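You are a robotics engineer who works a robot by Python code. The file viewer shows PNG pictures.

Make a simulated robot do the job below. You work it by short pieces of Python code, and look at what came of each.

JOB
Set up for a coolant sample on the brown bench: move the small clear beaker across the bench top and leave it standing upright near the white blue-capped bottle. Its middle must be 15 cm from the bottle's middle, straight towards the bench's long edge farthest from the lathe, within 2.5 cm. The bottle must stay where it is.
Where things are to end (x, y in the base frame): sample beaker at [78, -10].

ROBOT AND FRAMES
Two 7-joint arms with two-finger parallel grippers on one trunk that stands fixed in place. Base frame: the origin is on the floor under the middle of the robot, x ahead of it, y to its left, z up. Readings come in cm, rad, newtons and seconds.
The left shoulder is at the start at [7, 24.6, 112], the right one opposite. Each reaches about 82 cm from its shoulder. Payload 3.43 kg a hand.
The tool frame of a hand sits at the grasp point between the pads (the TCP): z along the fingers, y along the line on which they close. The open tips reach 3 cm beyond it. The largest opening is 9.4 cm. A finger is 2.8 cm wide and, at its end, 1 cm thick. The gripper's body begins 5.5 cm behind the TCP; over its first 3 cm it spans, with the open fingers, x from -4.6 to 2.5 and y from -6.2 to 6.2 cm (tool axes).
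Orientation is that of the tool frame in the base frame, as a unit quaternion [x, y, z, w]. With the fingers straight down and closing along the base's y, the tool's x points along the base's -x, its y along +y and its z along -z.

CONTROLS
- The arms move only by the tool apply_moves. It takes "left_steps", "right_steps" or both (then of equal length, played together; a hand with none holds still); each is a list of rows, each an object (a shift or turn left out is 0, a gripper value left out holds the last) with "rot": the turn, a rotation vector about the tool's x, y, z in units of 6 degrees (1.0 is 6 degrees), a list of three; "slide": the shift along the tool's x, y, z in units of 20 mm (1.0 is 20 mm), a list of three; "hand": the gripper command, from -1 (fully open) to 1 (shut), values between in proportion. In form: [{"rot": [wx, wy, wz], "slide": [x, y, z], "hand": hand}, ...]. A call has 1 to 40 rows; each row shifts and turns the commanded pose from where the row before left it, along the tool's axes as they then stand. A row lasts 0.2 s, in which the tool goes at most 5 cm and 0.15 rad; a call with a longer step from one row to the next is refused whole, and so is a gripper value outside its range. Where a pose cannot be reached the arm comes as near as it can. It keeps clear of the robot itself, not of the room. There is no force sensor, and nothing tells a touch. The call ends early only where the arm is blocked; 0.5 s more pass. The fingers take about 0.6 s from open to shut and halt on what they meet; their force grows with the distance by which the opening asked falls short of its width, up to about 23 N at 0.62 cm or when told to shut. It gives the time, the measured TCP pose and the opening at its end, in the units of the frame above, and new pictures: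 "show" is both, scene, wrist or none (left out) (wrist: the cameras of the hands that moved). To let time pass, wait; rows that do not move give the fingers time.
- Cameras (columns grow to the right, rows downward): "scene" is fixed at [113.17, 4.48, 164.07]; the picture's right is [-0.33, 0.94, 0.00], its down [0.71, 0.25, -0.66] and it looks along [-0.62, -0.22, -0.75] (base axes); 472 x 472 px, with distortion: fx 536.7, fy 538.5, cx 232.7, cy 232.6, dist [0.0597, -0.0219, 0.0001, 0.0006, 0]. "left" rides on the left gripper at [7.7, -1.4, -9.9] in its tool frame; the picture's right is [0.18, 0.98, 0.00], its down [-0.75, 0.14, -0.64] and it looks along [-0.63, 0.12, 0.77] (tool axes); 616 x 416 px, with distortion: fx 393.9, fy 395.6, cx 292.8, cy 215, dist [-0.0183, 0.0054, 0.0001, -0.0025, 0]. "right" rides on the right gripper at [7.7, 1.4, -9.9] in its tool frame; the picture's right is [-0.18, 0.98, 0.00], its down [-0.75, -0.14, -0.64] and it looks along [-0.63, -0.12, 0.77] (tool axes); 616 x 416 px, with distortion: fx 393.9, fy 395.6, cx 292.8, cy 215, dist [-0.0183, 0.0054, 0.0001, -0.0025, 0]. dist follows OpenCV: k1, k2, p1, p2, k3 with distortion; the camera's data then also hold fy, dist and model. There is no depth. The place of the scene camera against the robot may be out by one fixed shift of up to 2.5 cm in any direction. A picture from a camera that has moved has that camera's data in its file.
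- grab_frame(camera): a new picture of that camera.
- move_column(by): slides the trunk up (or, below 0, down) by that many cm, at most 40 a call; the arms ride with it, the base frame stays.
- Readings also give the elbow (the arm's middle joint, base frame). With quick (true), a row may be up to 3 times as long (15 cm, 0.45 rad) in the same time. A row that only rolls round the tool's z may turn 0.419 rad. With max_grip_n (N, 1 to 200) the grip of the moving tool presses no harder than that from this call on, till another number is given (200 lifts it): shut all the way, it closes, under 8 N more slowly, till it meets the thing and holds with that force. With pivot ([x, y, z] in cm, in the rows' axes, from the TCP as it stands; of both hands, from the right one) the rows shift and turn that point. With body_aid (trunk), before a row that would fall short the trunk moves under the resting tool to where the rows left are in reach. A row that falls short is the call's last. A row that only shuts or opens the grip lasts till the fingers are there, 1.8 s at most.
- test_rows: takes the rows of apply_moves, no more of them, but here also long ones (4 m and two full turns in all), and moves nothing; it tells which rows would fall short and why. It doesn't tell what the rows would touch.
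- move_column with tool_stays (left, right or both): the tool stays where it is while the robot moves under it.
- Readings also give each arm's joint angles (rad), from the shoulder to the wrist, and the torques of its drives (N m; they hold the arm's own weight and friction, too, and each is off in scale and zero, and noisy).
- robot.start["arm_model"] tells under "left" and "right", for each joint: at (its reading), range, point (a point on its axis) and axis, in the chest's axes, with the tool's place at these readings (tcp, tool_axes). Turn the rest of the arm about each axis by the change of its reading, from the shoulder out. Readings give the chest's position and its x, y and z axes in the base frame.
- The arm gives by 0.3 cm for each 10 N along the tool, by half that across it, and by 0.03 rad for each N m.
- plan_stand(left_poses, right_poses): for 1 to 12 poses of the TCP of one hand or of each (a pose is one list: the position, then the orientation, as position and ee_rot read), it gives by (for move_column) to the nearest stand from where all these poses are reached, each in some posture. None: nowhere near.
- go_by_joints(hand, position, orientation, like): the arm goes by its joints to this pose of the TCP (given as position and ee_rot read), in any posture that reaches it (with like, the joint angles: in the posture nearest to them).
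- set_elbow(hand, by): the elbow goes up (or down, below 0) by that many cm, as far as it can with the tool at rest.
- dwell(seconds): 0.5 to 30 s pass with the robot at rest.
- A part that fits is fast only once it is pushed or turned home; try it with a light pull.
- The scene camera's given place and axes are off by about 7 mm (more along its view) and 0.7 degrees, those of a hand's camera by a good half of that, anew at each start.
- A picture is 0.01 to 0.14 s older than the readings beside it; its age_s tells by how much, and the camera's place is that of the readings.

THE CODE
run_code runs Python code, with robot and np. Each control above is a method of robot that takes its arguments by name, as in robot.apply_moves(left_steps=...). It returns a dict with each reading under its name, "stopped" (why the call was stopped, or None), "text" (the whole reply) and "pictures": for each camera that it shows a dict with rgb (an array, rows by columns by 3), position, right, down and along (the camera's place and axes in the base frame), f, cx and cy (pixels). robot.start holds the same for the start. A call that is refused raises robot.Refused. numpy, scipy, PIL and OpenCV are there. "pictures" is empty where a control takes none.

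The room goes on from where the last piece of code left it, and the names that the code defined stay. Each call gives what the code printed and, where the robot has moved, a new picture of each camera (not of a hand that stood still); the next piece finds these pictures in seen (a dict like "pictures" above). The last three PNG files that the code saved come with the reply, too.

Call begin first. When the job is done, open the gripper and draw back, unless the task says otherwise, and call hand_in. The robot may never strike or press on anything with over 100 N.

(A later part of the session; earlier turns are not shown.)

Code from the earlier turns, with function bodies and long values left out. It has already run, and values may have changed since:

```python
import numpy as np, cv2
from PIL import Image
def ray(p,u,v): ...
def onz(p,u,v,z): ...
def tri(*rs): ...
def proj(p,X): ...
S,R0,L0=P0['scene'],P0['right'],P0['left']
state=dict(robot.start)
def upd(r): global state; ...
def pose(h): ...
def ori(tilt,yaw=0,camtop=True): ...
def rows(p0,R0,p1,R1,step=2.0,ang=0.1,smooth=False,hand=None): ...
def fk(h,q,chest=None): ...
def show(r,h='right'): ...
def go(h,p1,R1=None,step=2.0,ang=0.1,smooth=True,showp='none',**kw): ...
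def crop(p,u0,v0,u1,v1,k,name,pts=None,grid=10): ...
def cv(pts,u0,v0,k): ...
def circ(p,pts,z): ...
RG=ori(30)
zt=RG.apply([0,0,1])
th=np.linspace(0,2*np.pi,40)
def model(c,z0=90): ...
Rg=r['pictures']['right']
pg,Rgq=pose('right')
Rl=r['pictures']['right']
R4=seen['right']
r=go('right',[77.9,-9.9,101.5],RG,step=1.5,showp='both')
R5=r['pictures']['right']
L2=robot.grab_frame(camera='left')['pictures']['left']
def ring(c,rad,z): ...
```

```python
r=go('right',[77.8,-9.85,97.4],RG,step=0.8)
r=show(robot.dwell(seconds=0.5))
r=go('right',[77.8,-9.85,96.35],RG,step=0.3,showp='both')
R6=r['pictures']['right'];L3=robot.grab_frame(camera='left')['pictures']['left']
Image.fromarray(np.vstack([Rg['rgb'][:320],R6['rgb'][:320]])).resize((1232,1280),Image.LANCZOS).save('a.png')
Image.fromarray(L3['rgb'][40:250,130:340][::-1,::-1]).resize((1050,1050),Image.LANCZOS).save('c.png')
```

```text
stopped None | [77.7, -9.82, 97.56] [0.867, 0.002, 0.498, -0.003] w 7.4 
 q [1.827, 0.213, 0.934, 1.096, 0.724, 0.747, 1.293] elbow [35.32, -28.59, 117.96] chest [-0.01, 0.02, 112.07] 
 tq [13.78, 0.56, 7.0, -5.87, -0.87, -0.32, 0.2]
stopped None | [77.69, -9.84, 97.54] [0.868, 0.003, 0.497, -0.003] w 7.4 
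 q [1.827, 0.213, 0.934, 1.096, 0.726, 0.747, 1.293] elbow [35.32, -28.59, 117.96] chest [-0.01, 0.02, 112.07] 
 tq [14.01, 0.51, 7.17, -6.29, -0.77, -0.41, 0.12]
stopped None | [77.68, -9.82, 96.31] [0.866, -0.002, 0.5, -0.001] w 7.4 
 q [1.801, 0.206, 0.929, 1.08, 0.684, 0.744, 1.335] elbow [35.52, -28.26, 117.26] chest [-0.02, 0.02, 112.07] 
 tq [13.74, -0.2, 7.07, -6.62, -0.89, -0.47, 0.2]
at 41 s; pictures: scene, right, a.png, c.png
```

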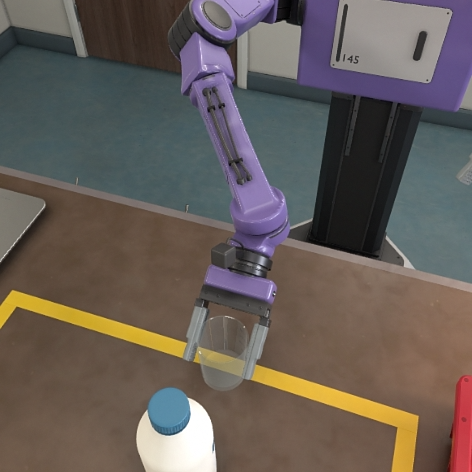

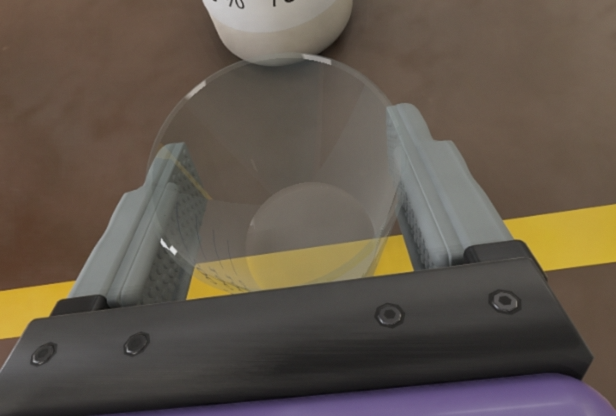

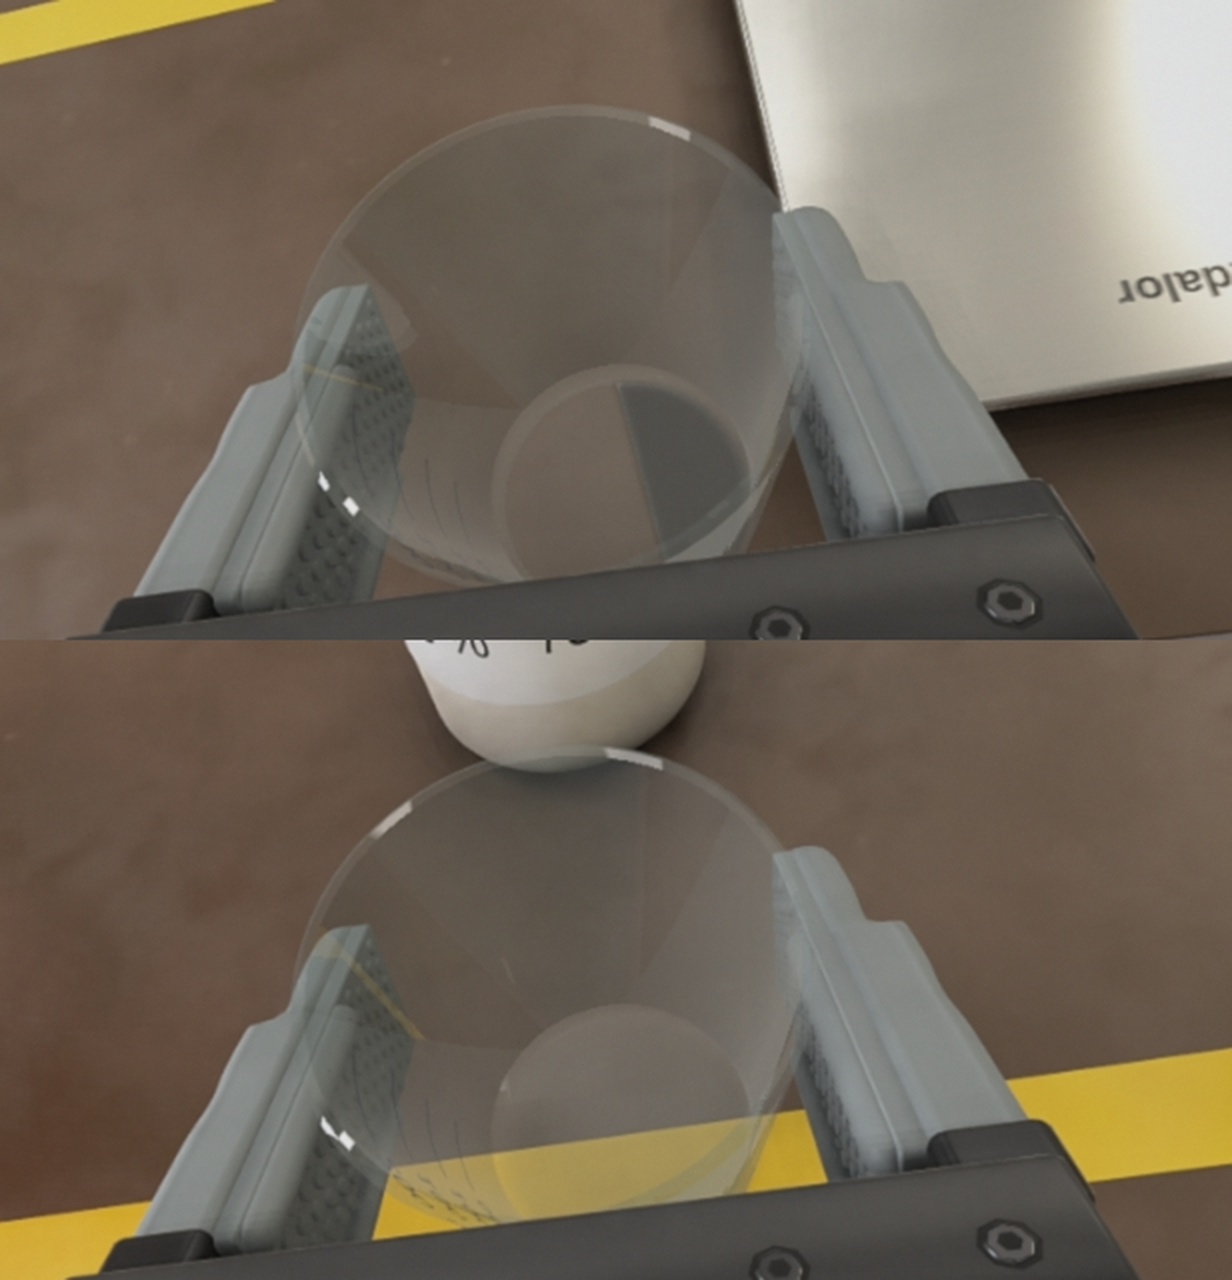

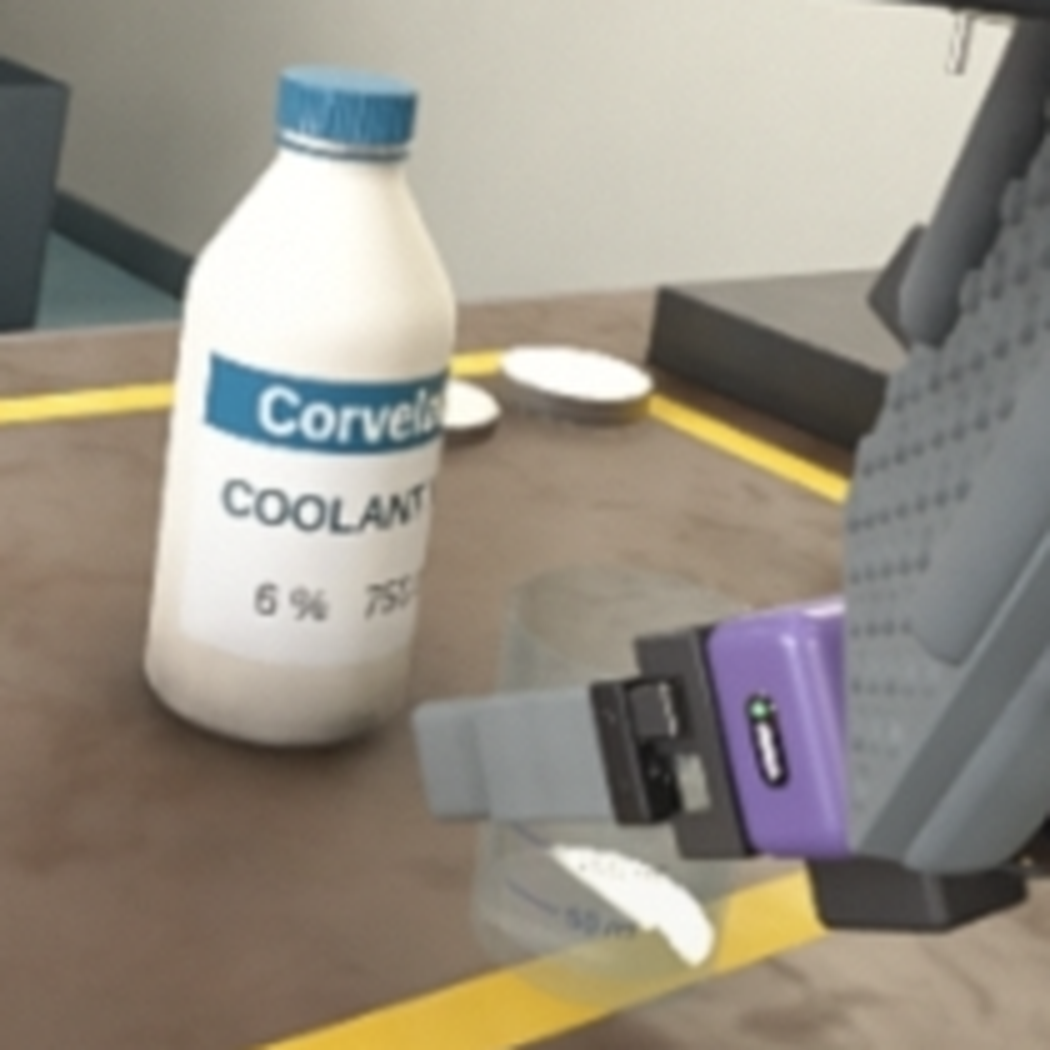

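```python
r=go('right',np.array(state['right_position'])+[0.05,0,-0.15],RG,step=0.15)
r=show(robot.apply_moves(right_steps=[{'hand':v} for v in (-0.5,-0.55,-0.62,-0.7,-0.78,-0.86,-0.94,-1,-1,-1)],show='both'))
```

```text
stopped None | [77.7, -9.8, 96.29] [0.865, -0.001, 0.502, 0.002] w 7.4 
 q [1.801, 0.201, 0.925, 1.077, 0.679, 0.747, 1.337] elbow [35.4, -28.41, 116.96] chest [-0.04, 0.04, 112.08] 
 tq [12.54, -0.28, 6.14, -5.49, -0.69, -0.29, 0.15]
stopped None | [77.84, -10.0, 96.22] [0.866, -0.002, 0.499, 0.003] w 9.39 
 q [1.799, 0.199, 0.927, 1.073, 0.689, 0.747, 1.328] elbow [35.59, -28.04, 117.16] chest [-0.02, 0.02, 112.07] 
 tq [13.46, -0.26, 6.95, -6.37, -0.74, -0.43, 0.12]
at 44 s; pictures: scene, right
```

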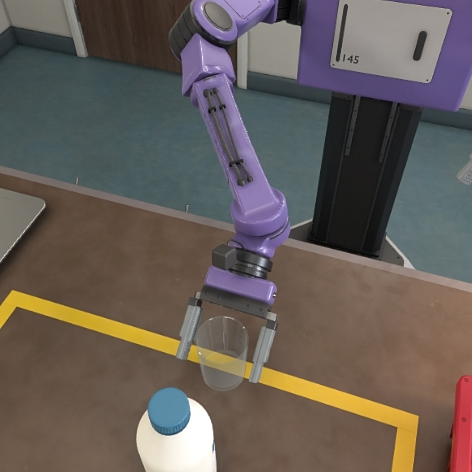

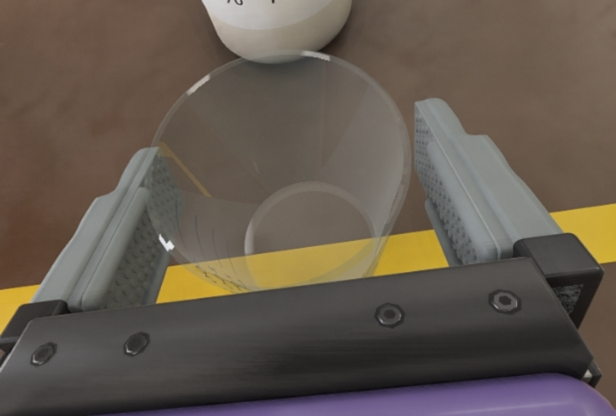

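```python
p,_=pose('right')
r=go('right',p-10*zt,RG,step=1.0)
r=go('right',[65,-10,108],RG,step=1.5,showp='both')
R7=r['pictures']['right'];S7=r['pictures']['scene']
crop(R7,200,0,400,200,5,'a.png',pts=proj(R7,model([78,-10])))
crop(S7,120,300,280,472,6,'b.png',pts=proj(S7,model([78,-10])))
```

```text
stopped None | [69.2, -9.89, 101.13] [0.866, 0.002, 0.499, 0.001] w 9.39 
 q [2.054, 0.384, 0.899, 1.587, 0.559, 0.967, 1.44] elbow [32.52, -33.43, 123.41] chest [-0.03, 0.01, 112.07] 
 tq [12.24, -0.33, 8.72, -5.19, -0.79, -0.19, 0.11]
stopped None | [64.95, -10.02, 107.97] [0.863, 0.003, 0.505, -0.002] w 9.39 
 q [2.244, 0.469, 0.927, 1.772, 0.656, 1.063, 1.354] elbow [29.13, -35.55, 127.54] chest [-0.03, -0.0, 112.07] 
 tq [11.02, 0.31, 8.35, -5.97, -0.85, -0.25, 0.09]
at 50 s; pictures: scene, right, a.png, b.png
```

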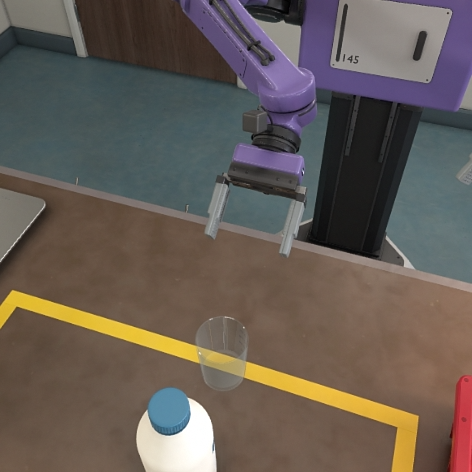

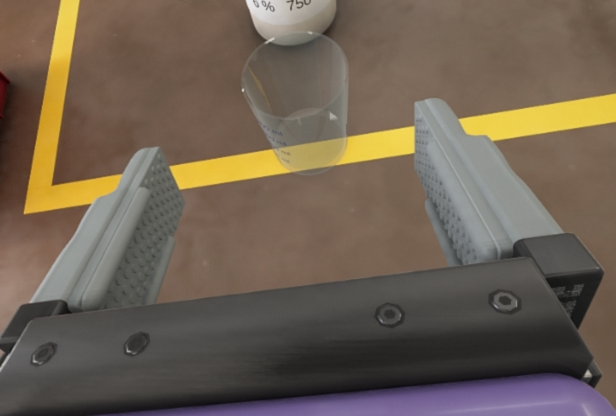

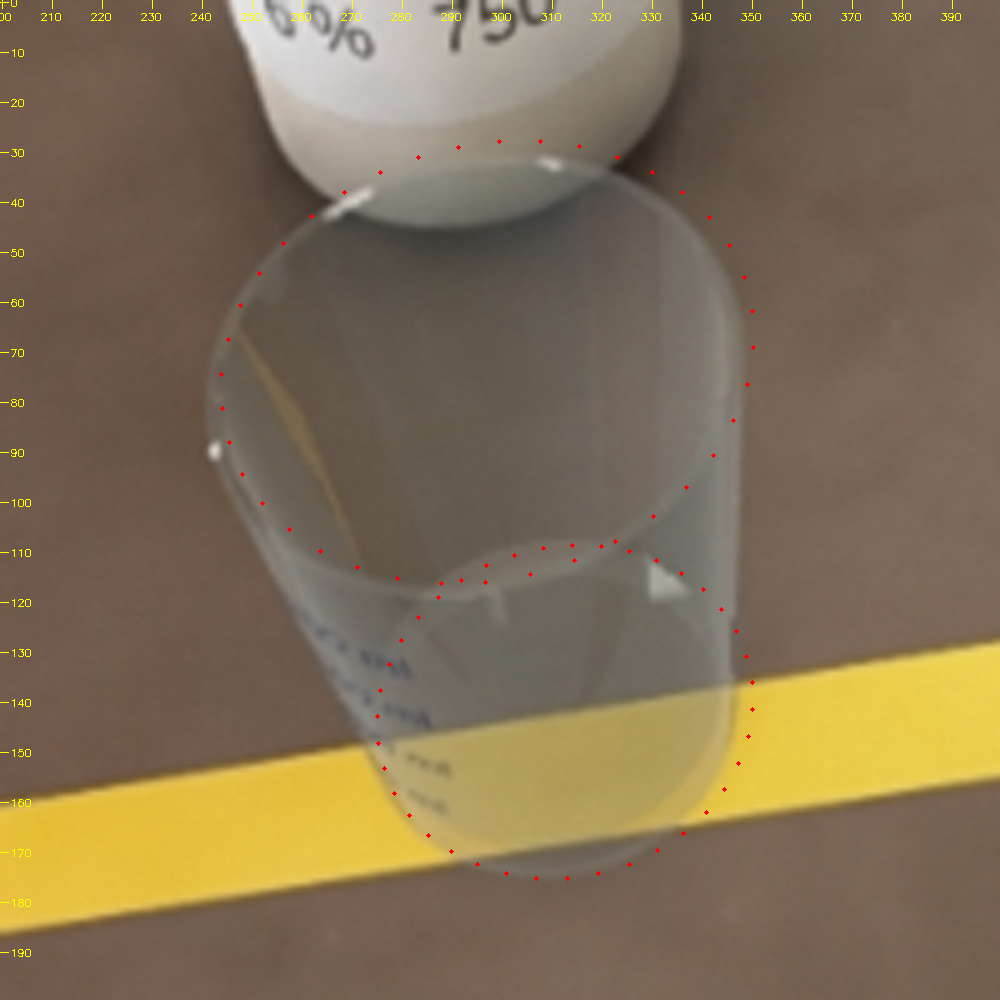

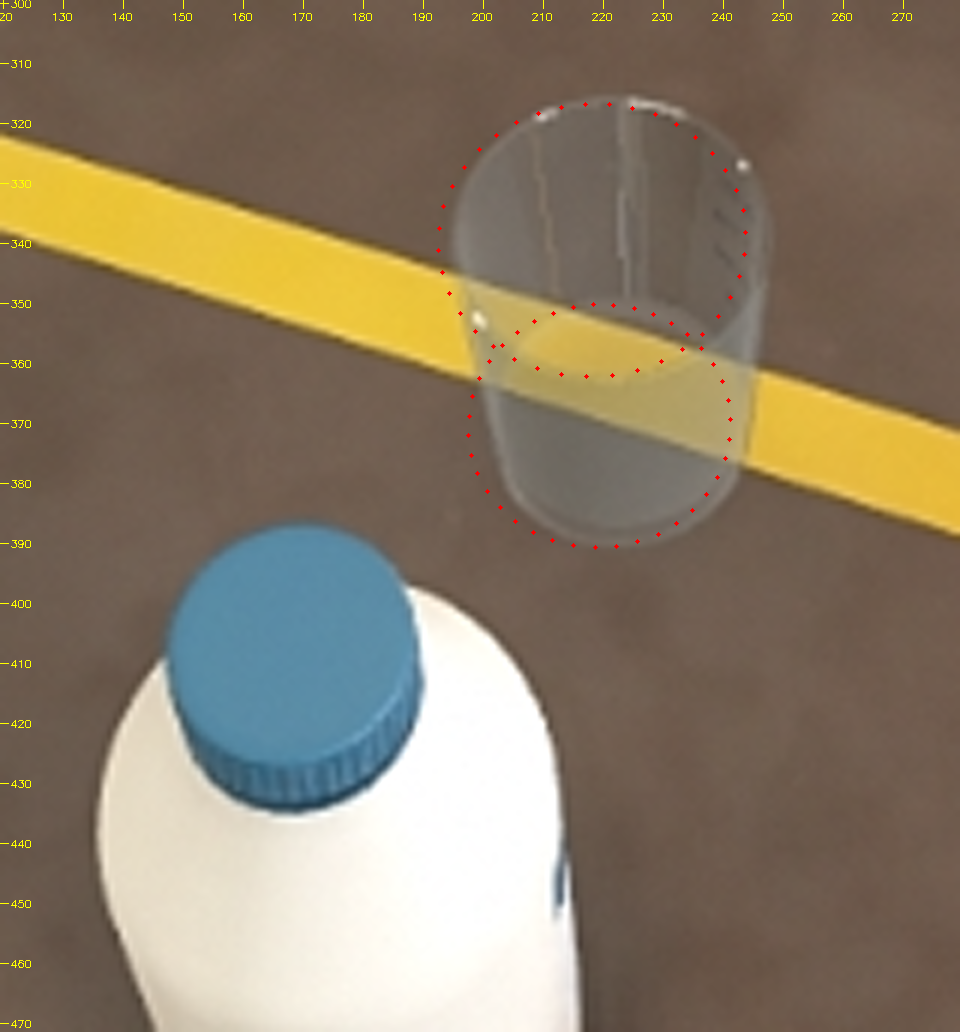

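```python
r=go('right',[57,-20,114],RG,step=2)
r=show(robot.dwell(seconds=3))
S8=robot.grab_frame(camera='scene')['pictures']['scene'];L8=robot.grab_frame(camera='left')['pictures']['left']
rim=cv([(615,95),(530,120),(470,180),(455,250),(480,320),(540,368),(610,380),(700,350),(760,290),(773,230),(745,160),(690,112)],120,300,6)
b=circ(S7,rim,99.2);print('beaker (scene)',b)
rimw=cv([(520,153),(400,175),(280,255),(210,380),(250,520),(340,580),(420,598),(560,570),(680,490),(742,340),(700,230),(610,168)],200,0,5)
print('beaker (wrist)',circ(R7,rimw,99.1))
c=onz(S8,168.5,406.5,109.2);print('bottle',c,'offset',b[0][:2]-c[:2])
crop(S8,120,300,280,472,6,'b.png',pts=proj(S8,model([78,-10])))
Image.fromarray(np.hstack([S['rgb'],S8['rgb']])).resize((1416,708),Image.LANCZOS).save('a.png')
Image.fromarray(L8['rgb'][::-1,::-1]).resize((1232,832),Image.LANCZOS).save('c.png')
```

```text
stopped None | [57.03, -20.0, 113.97] [0.868, 0.0, 0.497, -0.002] w 9.39 
 q [2.597, 0.876, 0.813, 2.122, 0.794, 1.1, 1.114] elbow [19.05, -45.26, 128.2] chest [-0.05, -0.07, 112.0] 
 tq [8.2, -2.88, 8.21, -6.96, -0.88, -0.43, 0.12]
stopped None | [57.05, -20.02, 114.02] [0.868, 0.0, 0.497, -0.002] w 9.39 
 q [2.597, 0.876, 0.813, 2.121, 0.796, 1.101, 1.112] elbow [19.05, -45.26, 128.2] chest [-0.06, -0.07, 112.0] 
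 tq [7.84, -3.24, 8.31, -6.45, -0.94, -0.54, 0.15]
beaker (scene) (array([77.89, -9.54,  3.64]), 0.046)
beaker (wrist) (array([77.74, -9.84,  3.49]), 0.042)
bottle [ 92.78798532  -9.87551225 109.2       ] offset [-14.89798532   0.33551225]
at 55 s; pictures: scene, right, b.png, a.png, c.png
```

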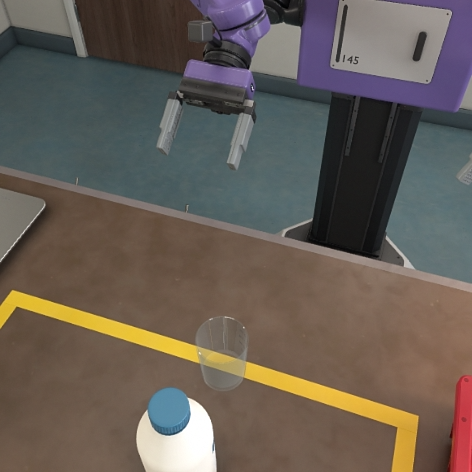

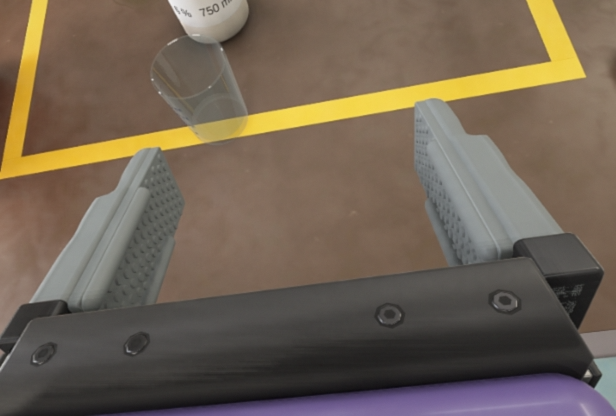

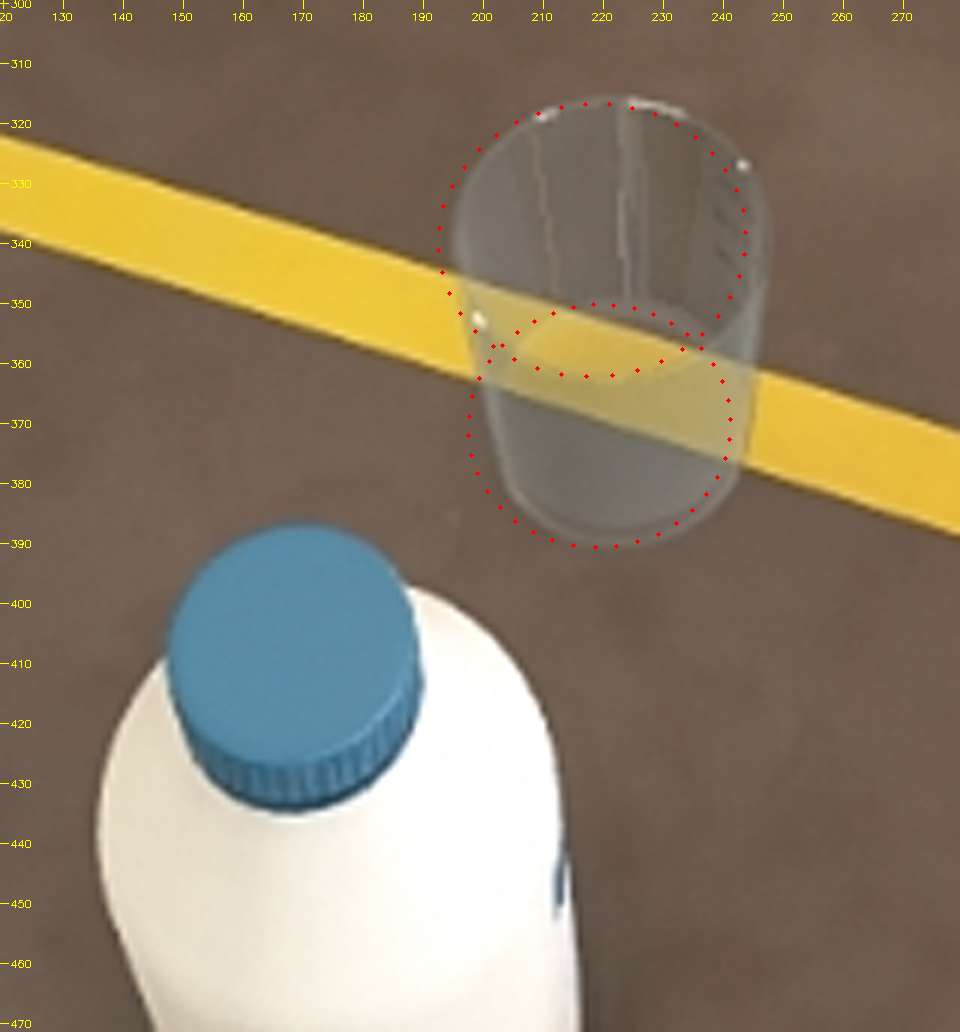

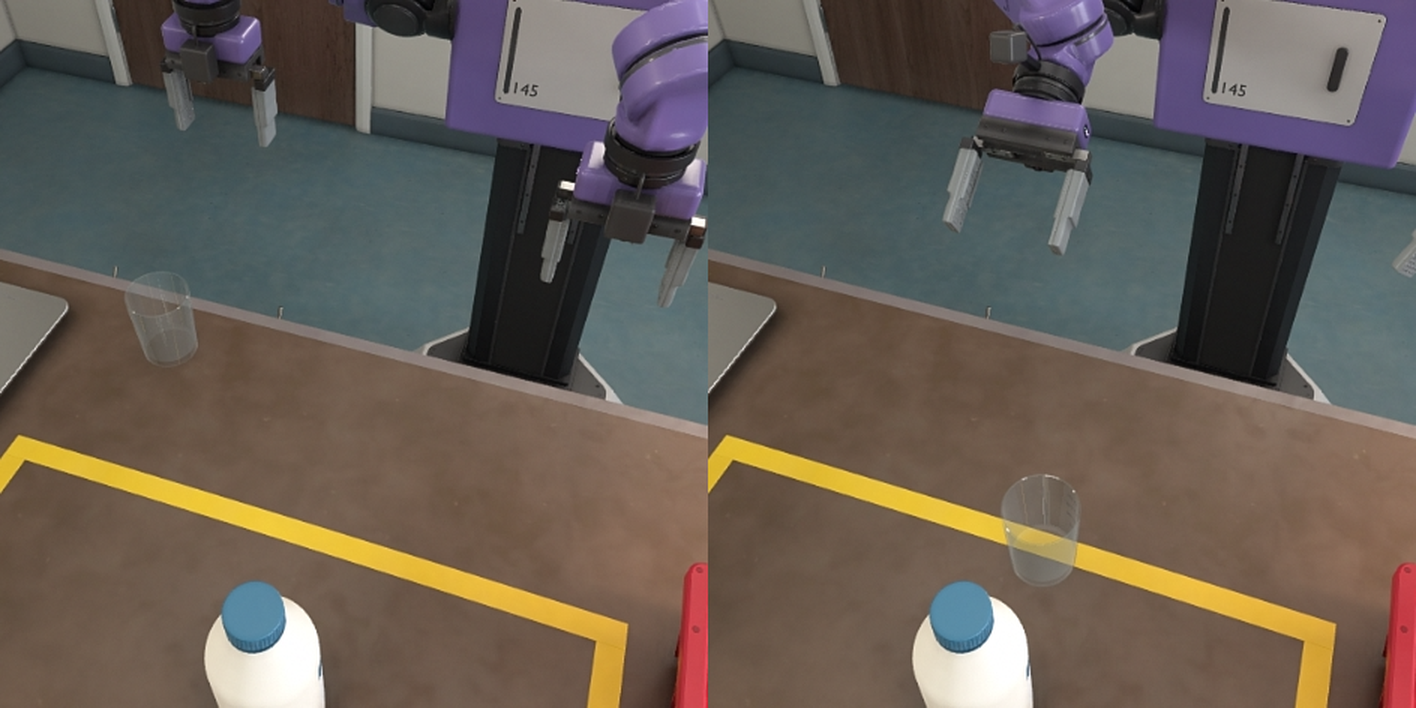

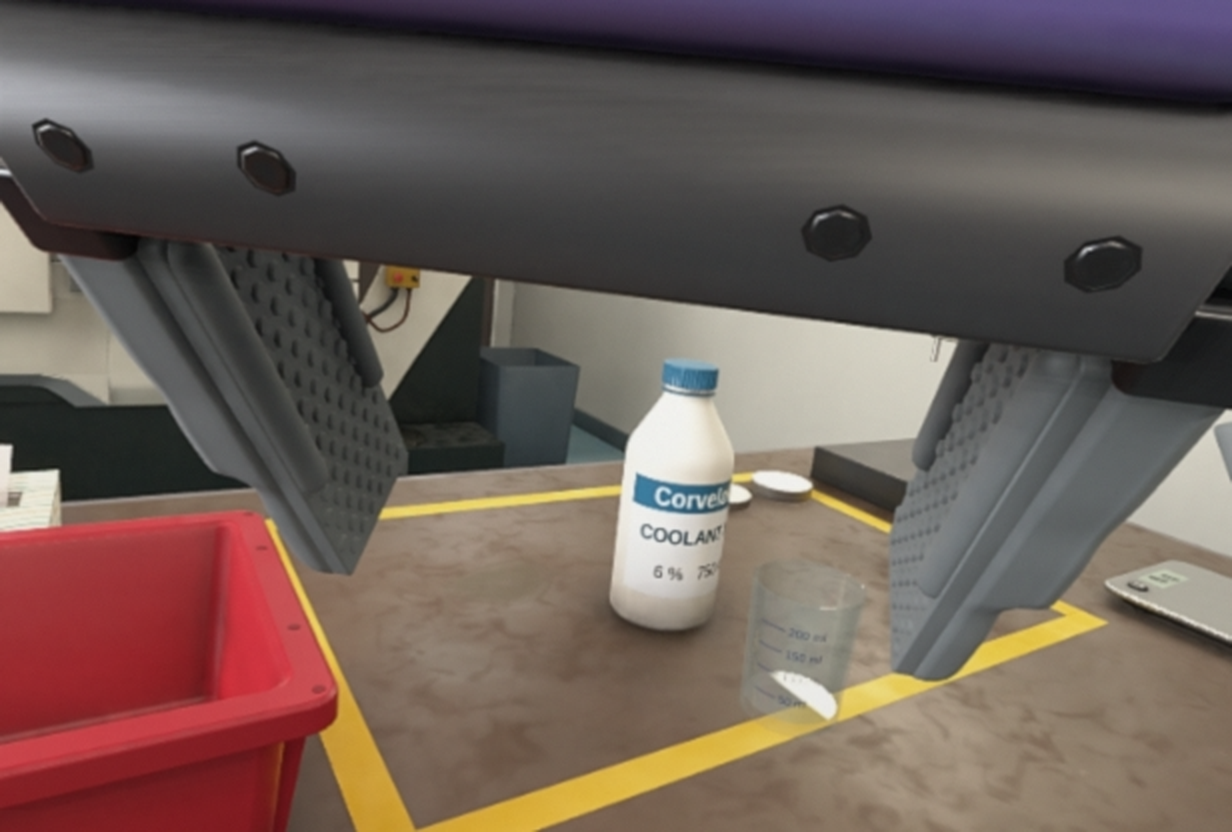

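Request:
hand_in()

```text
Handed in.
```

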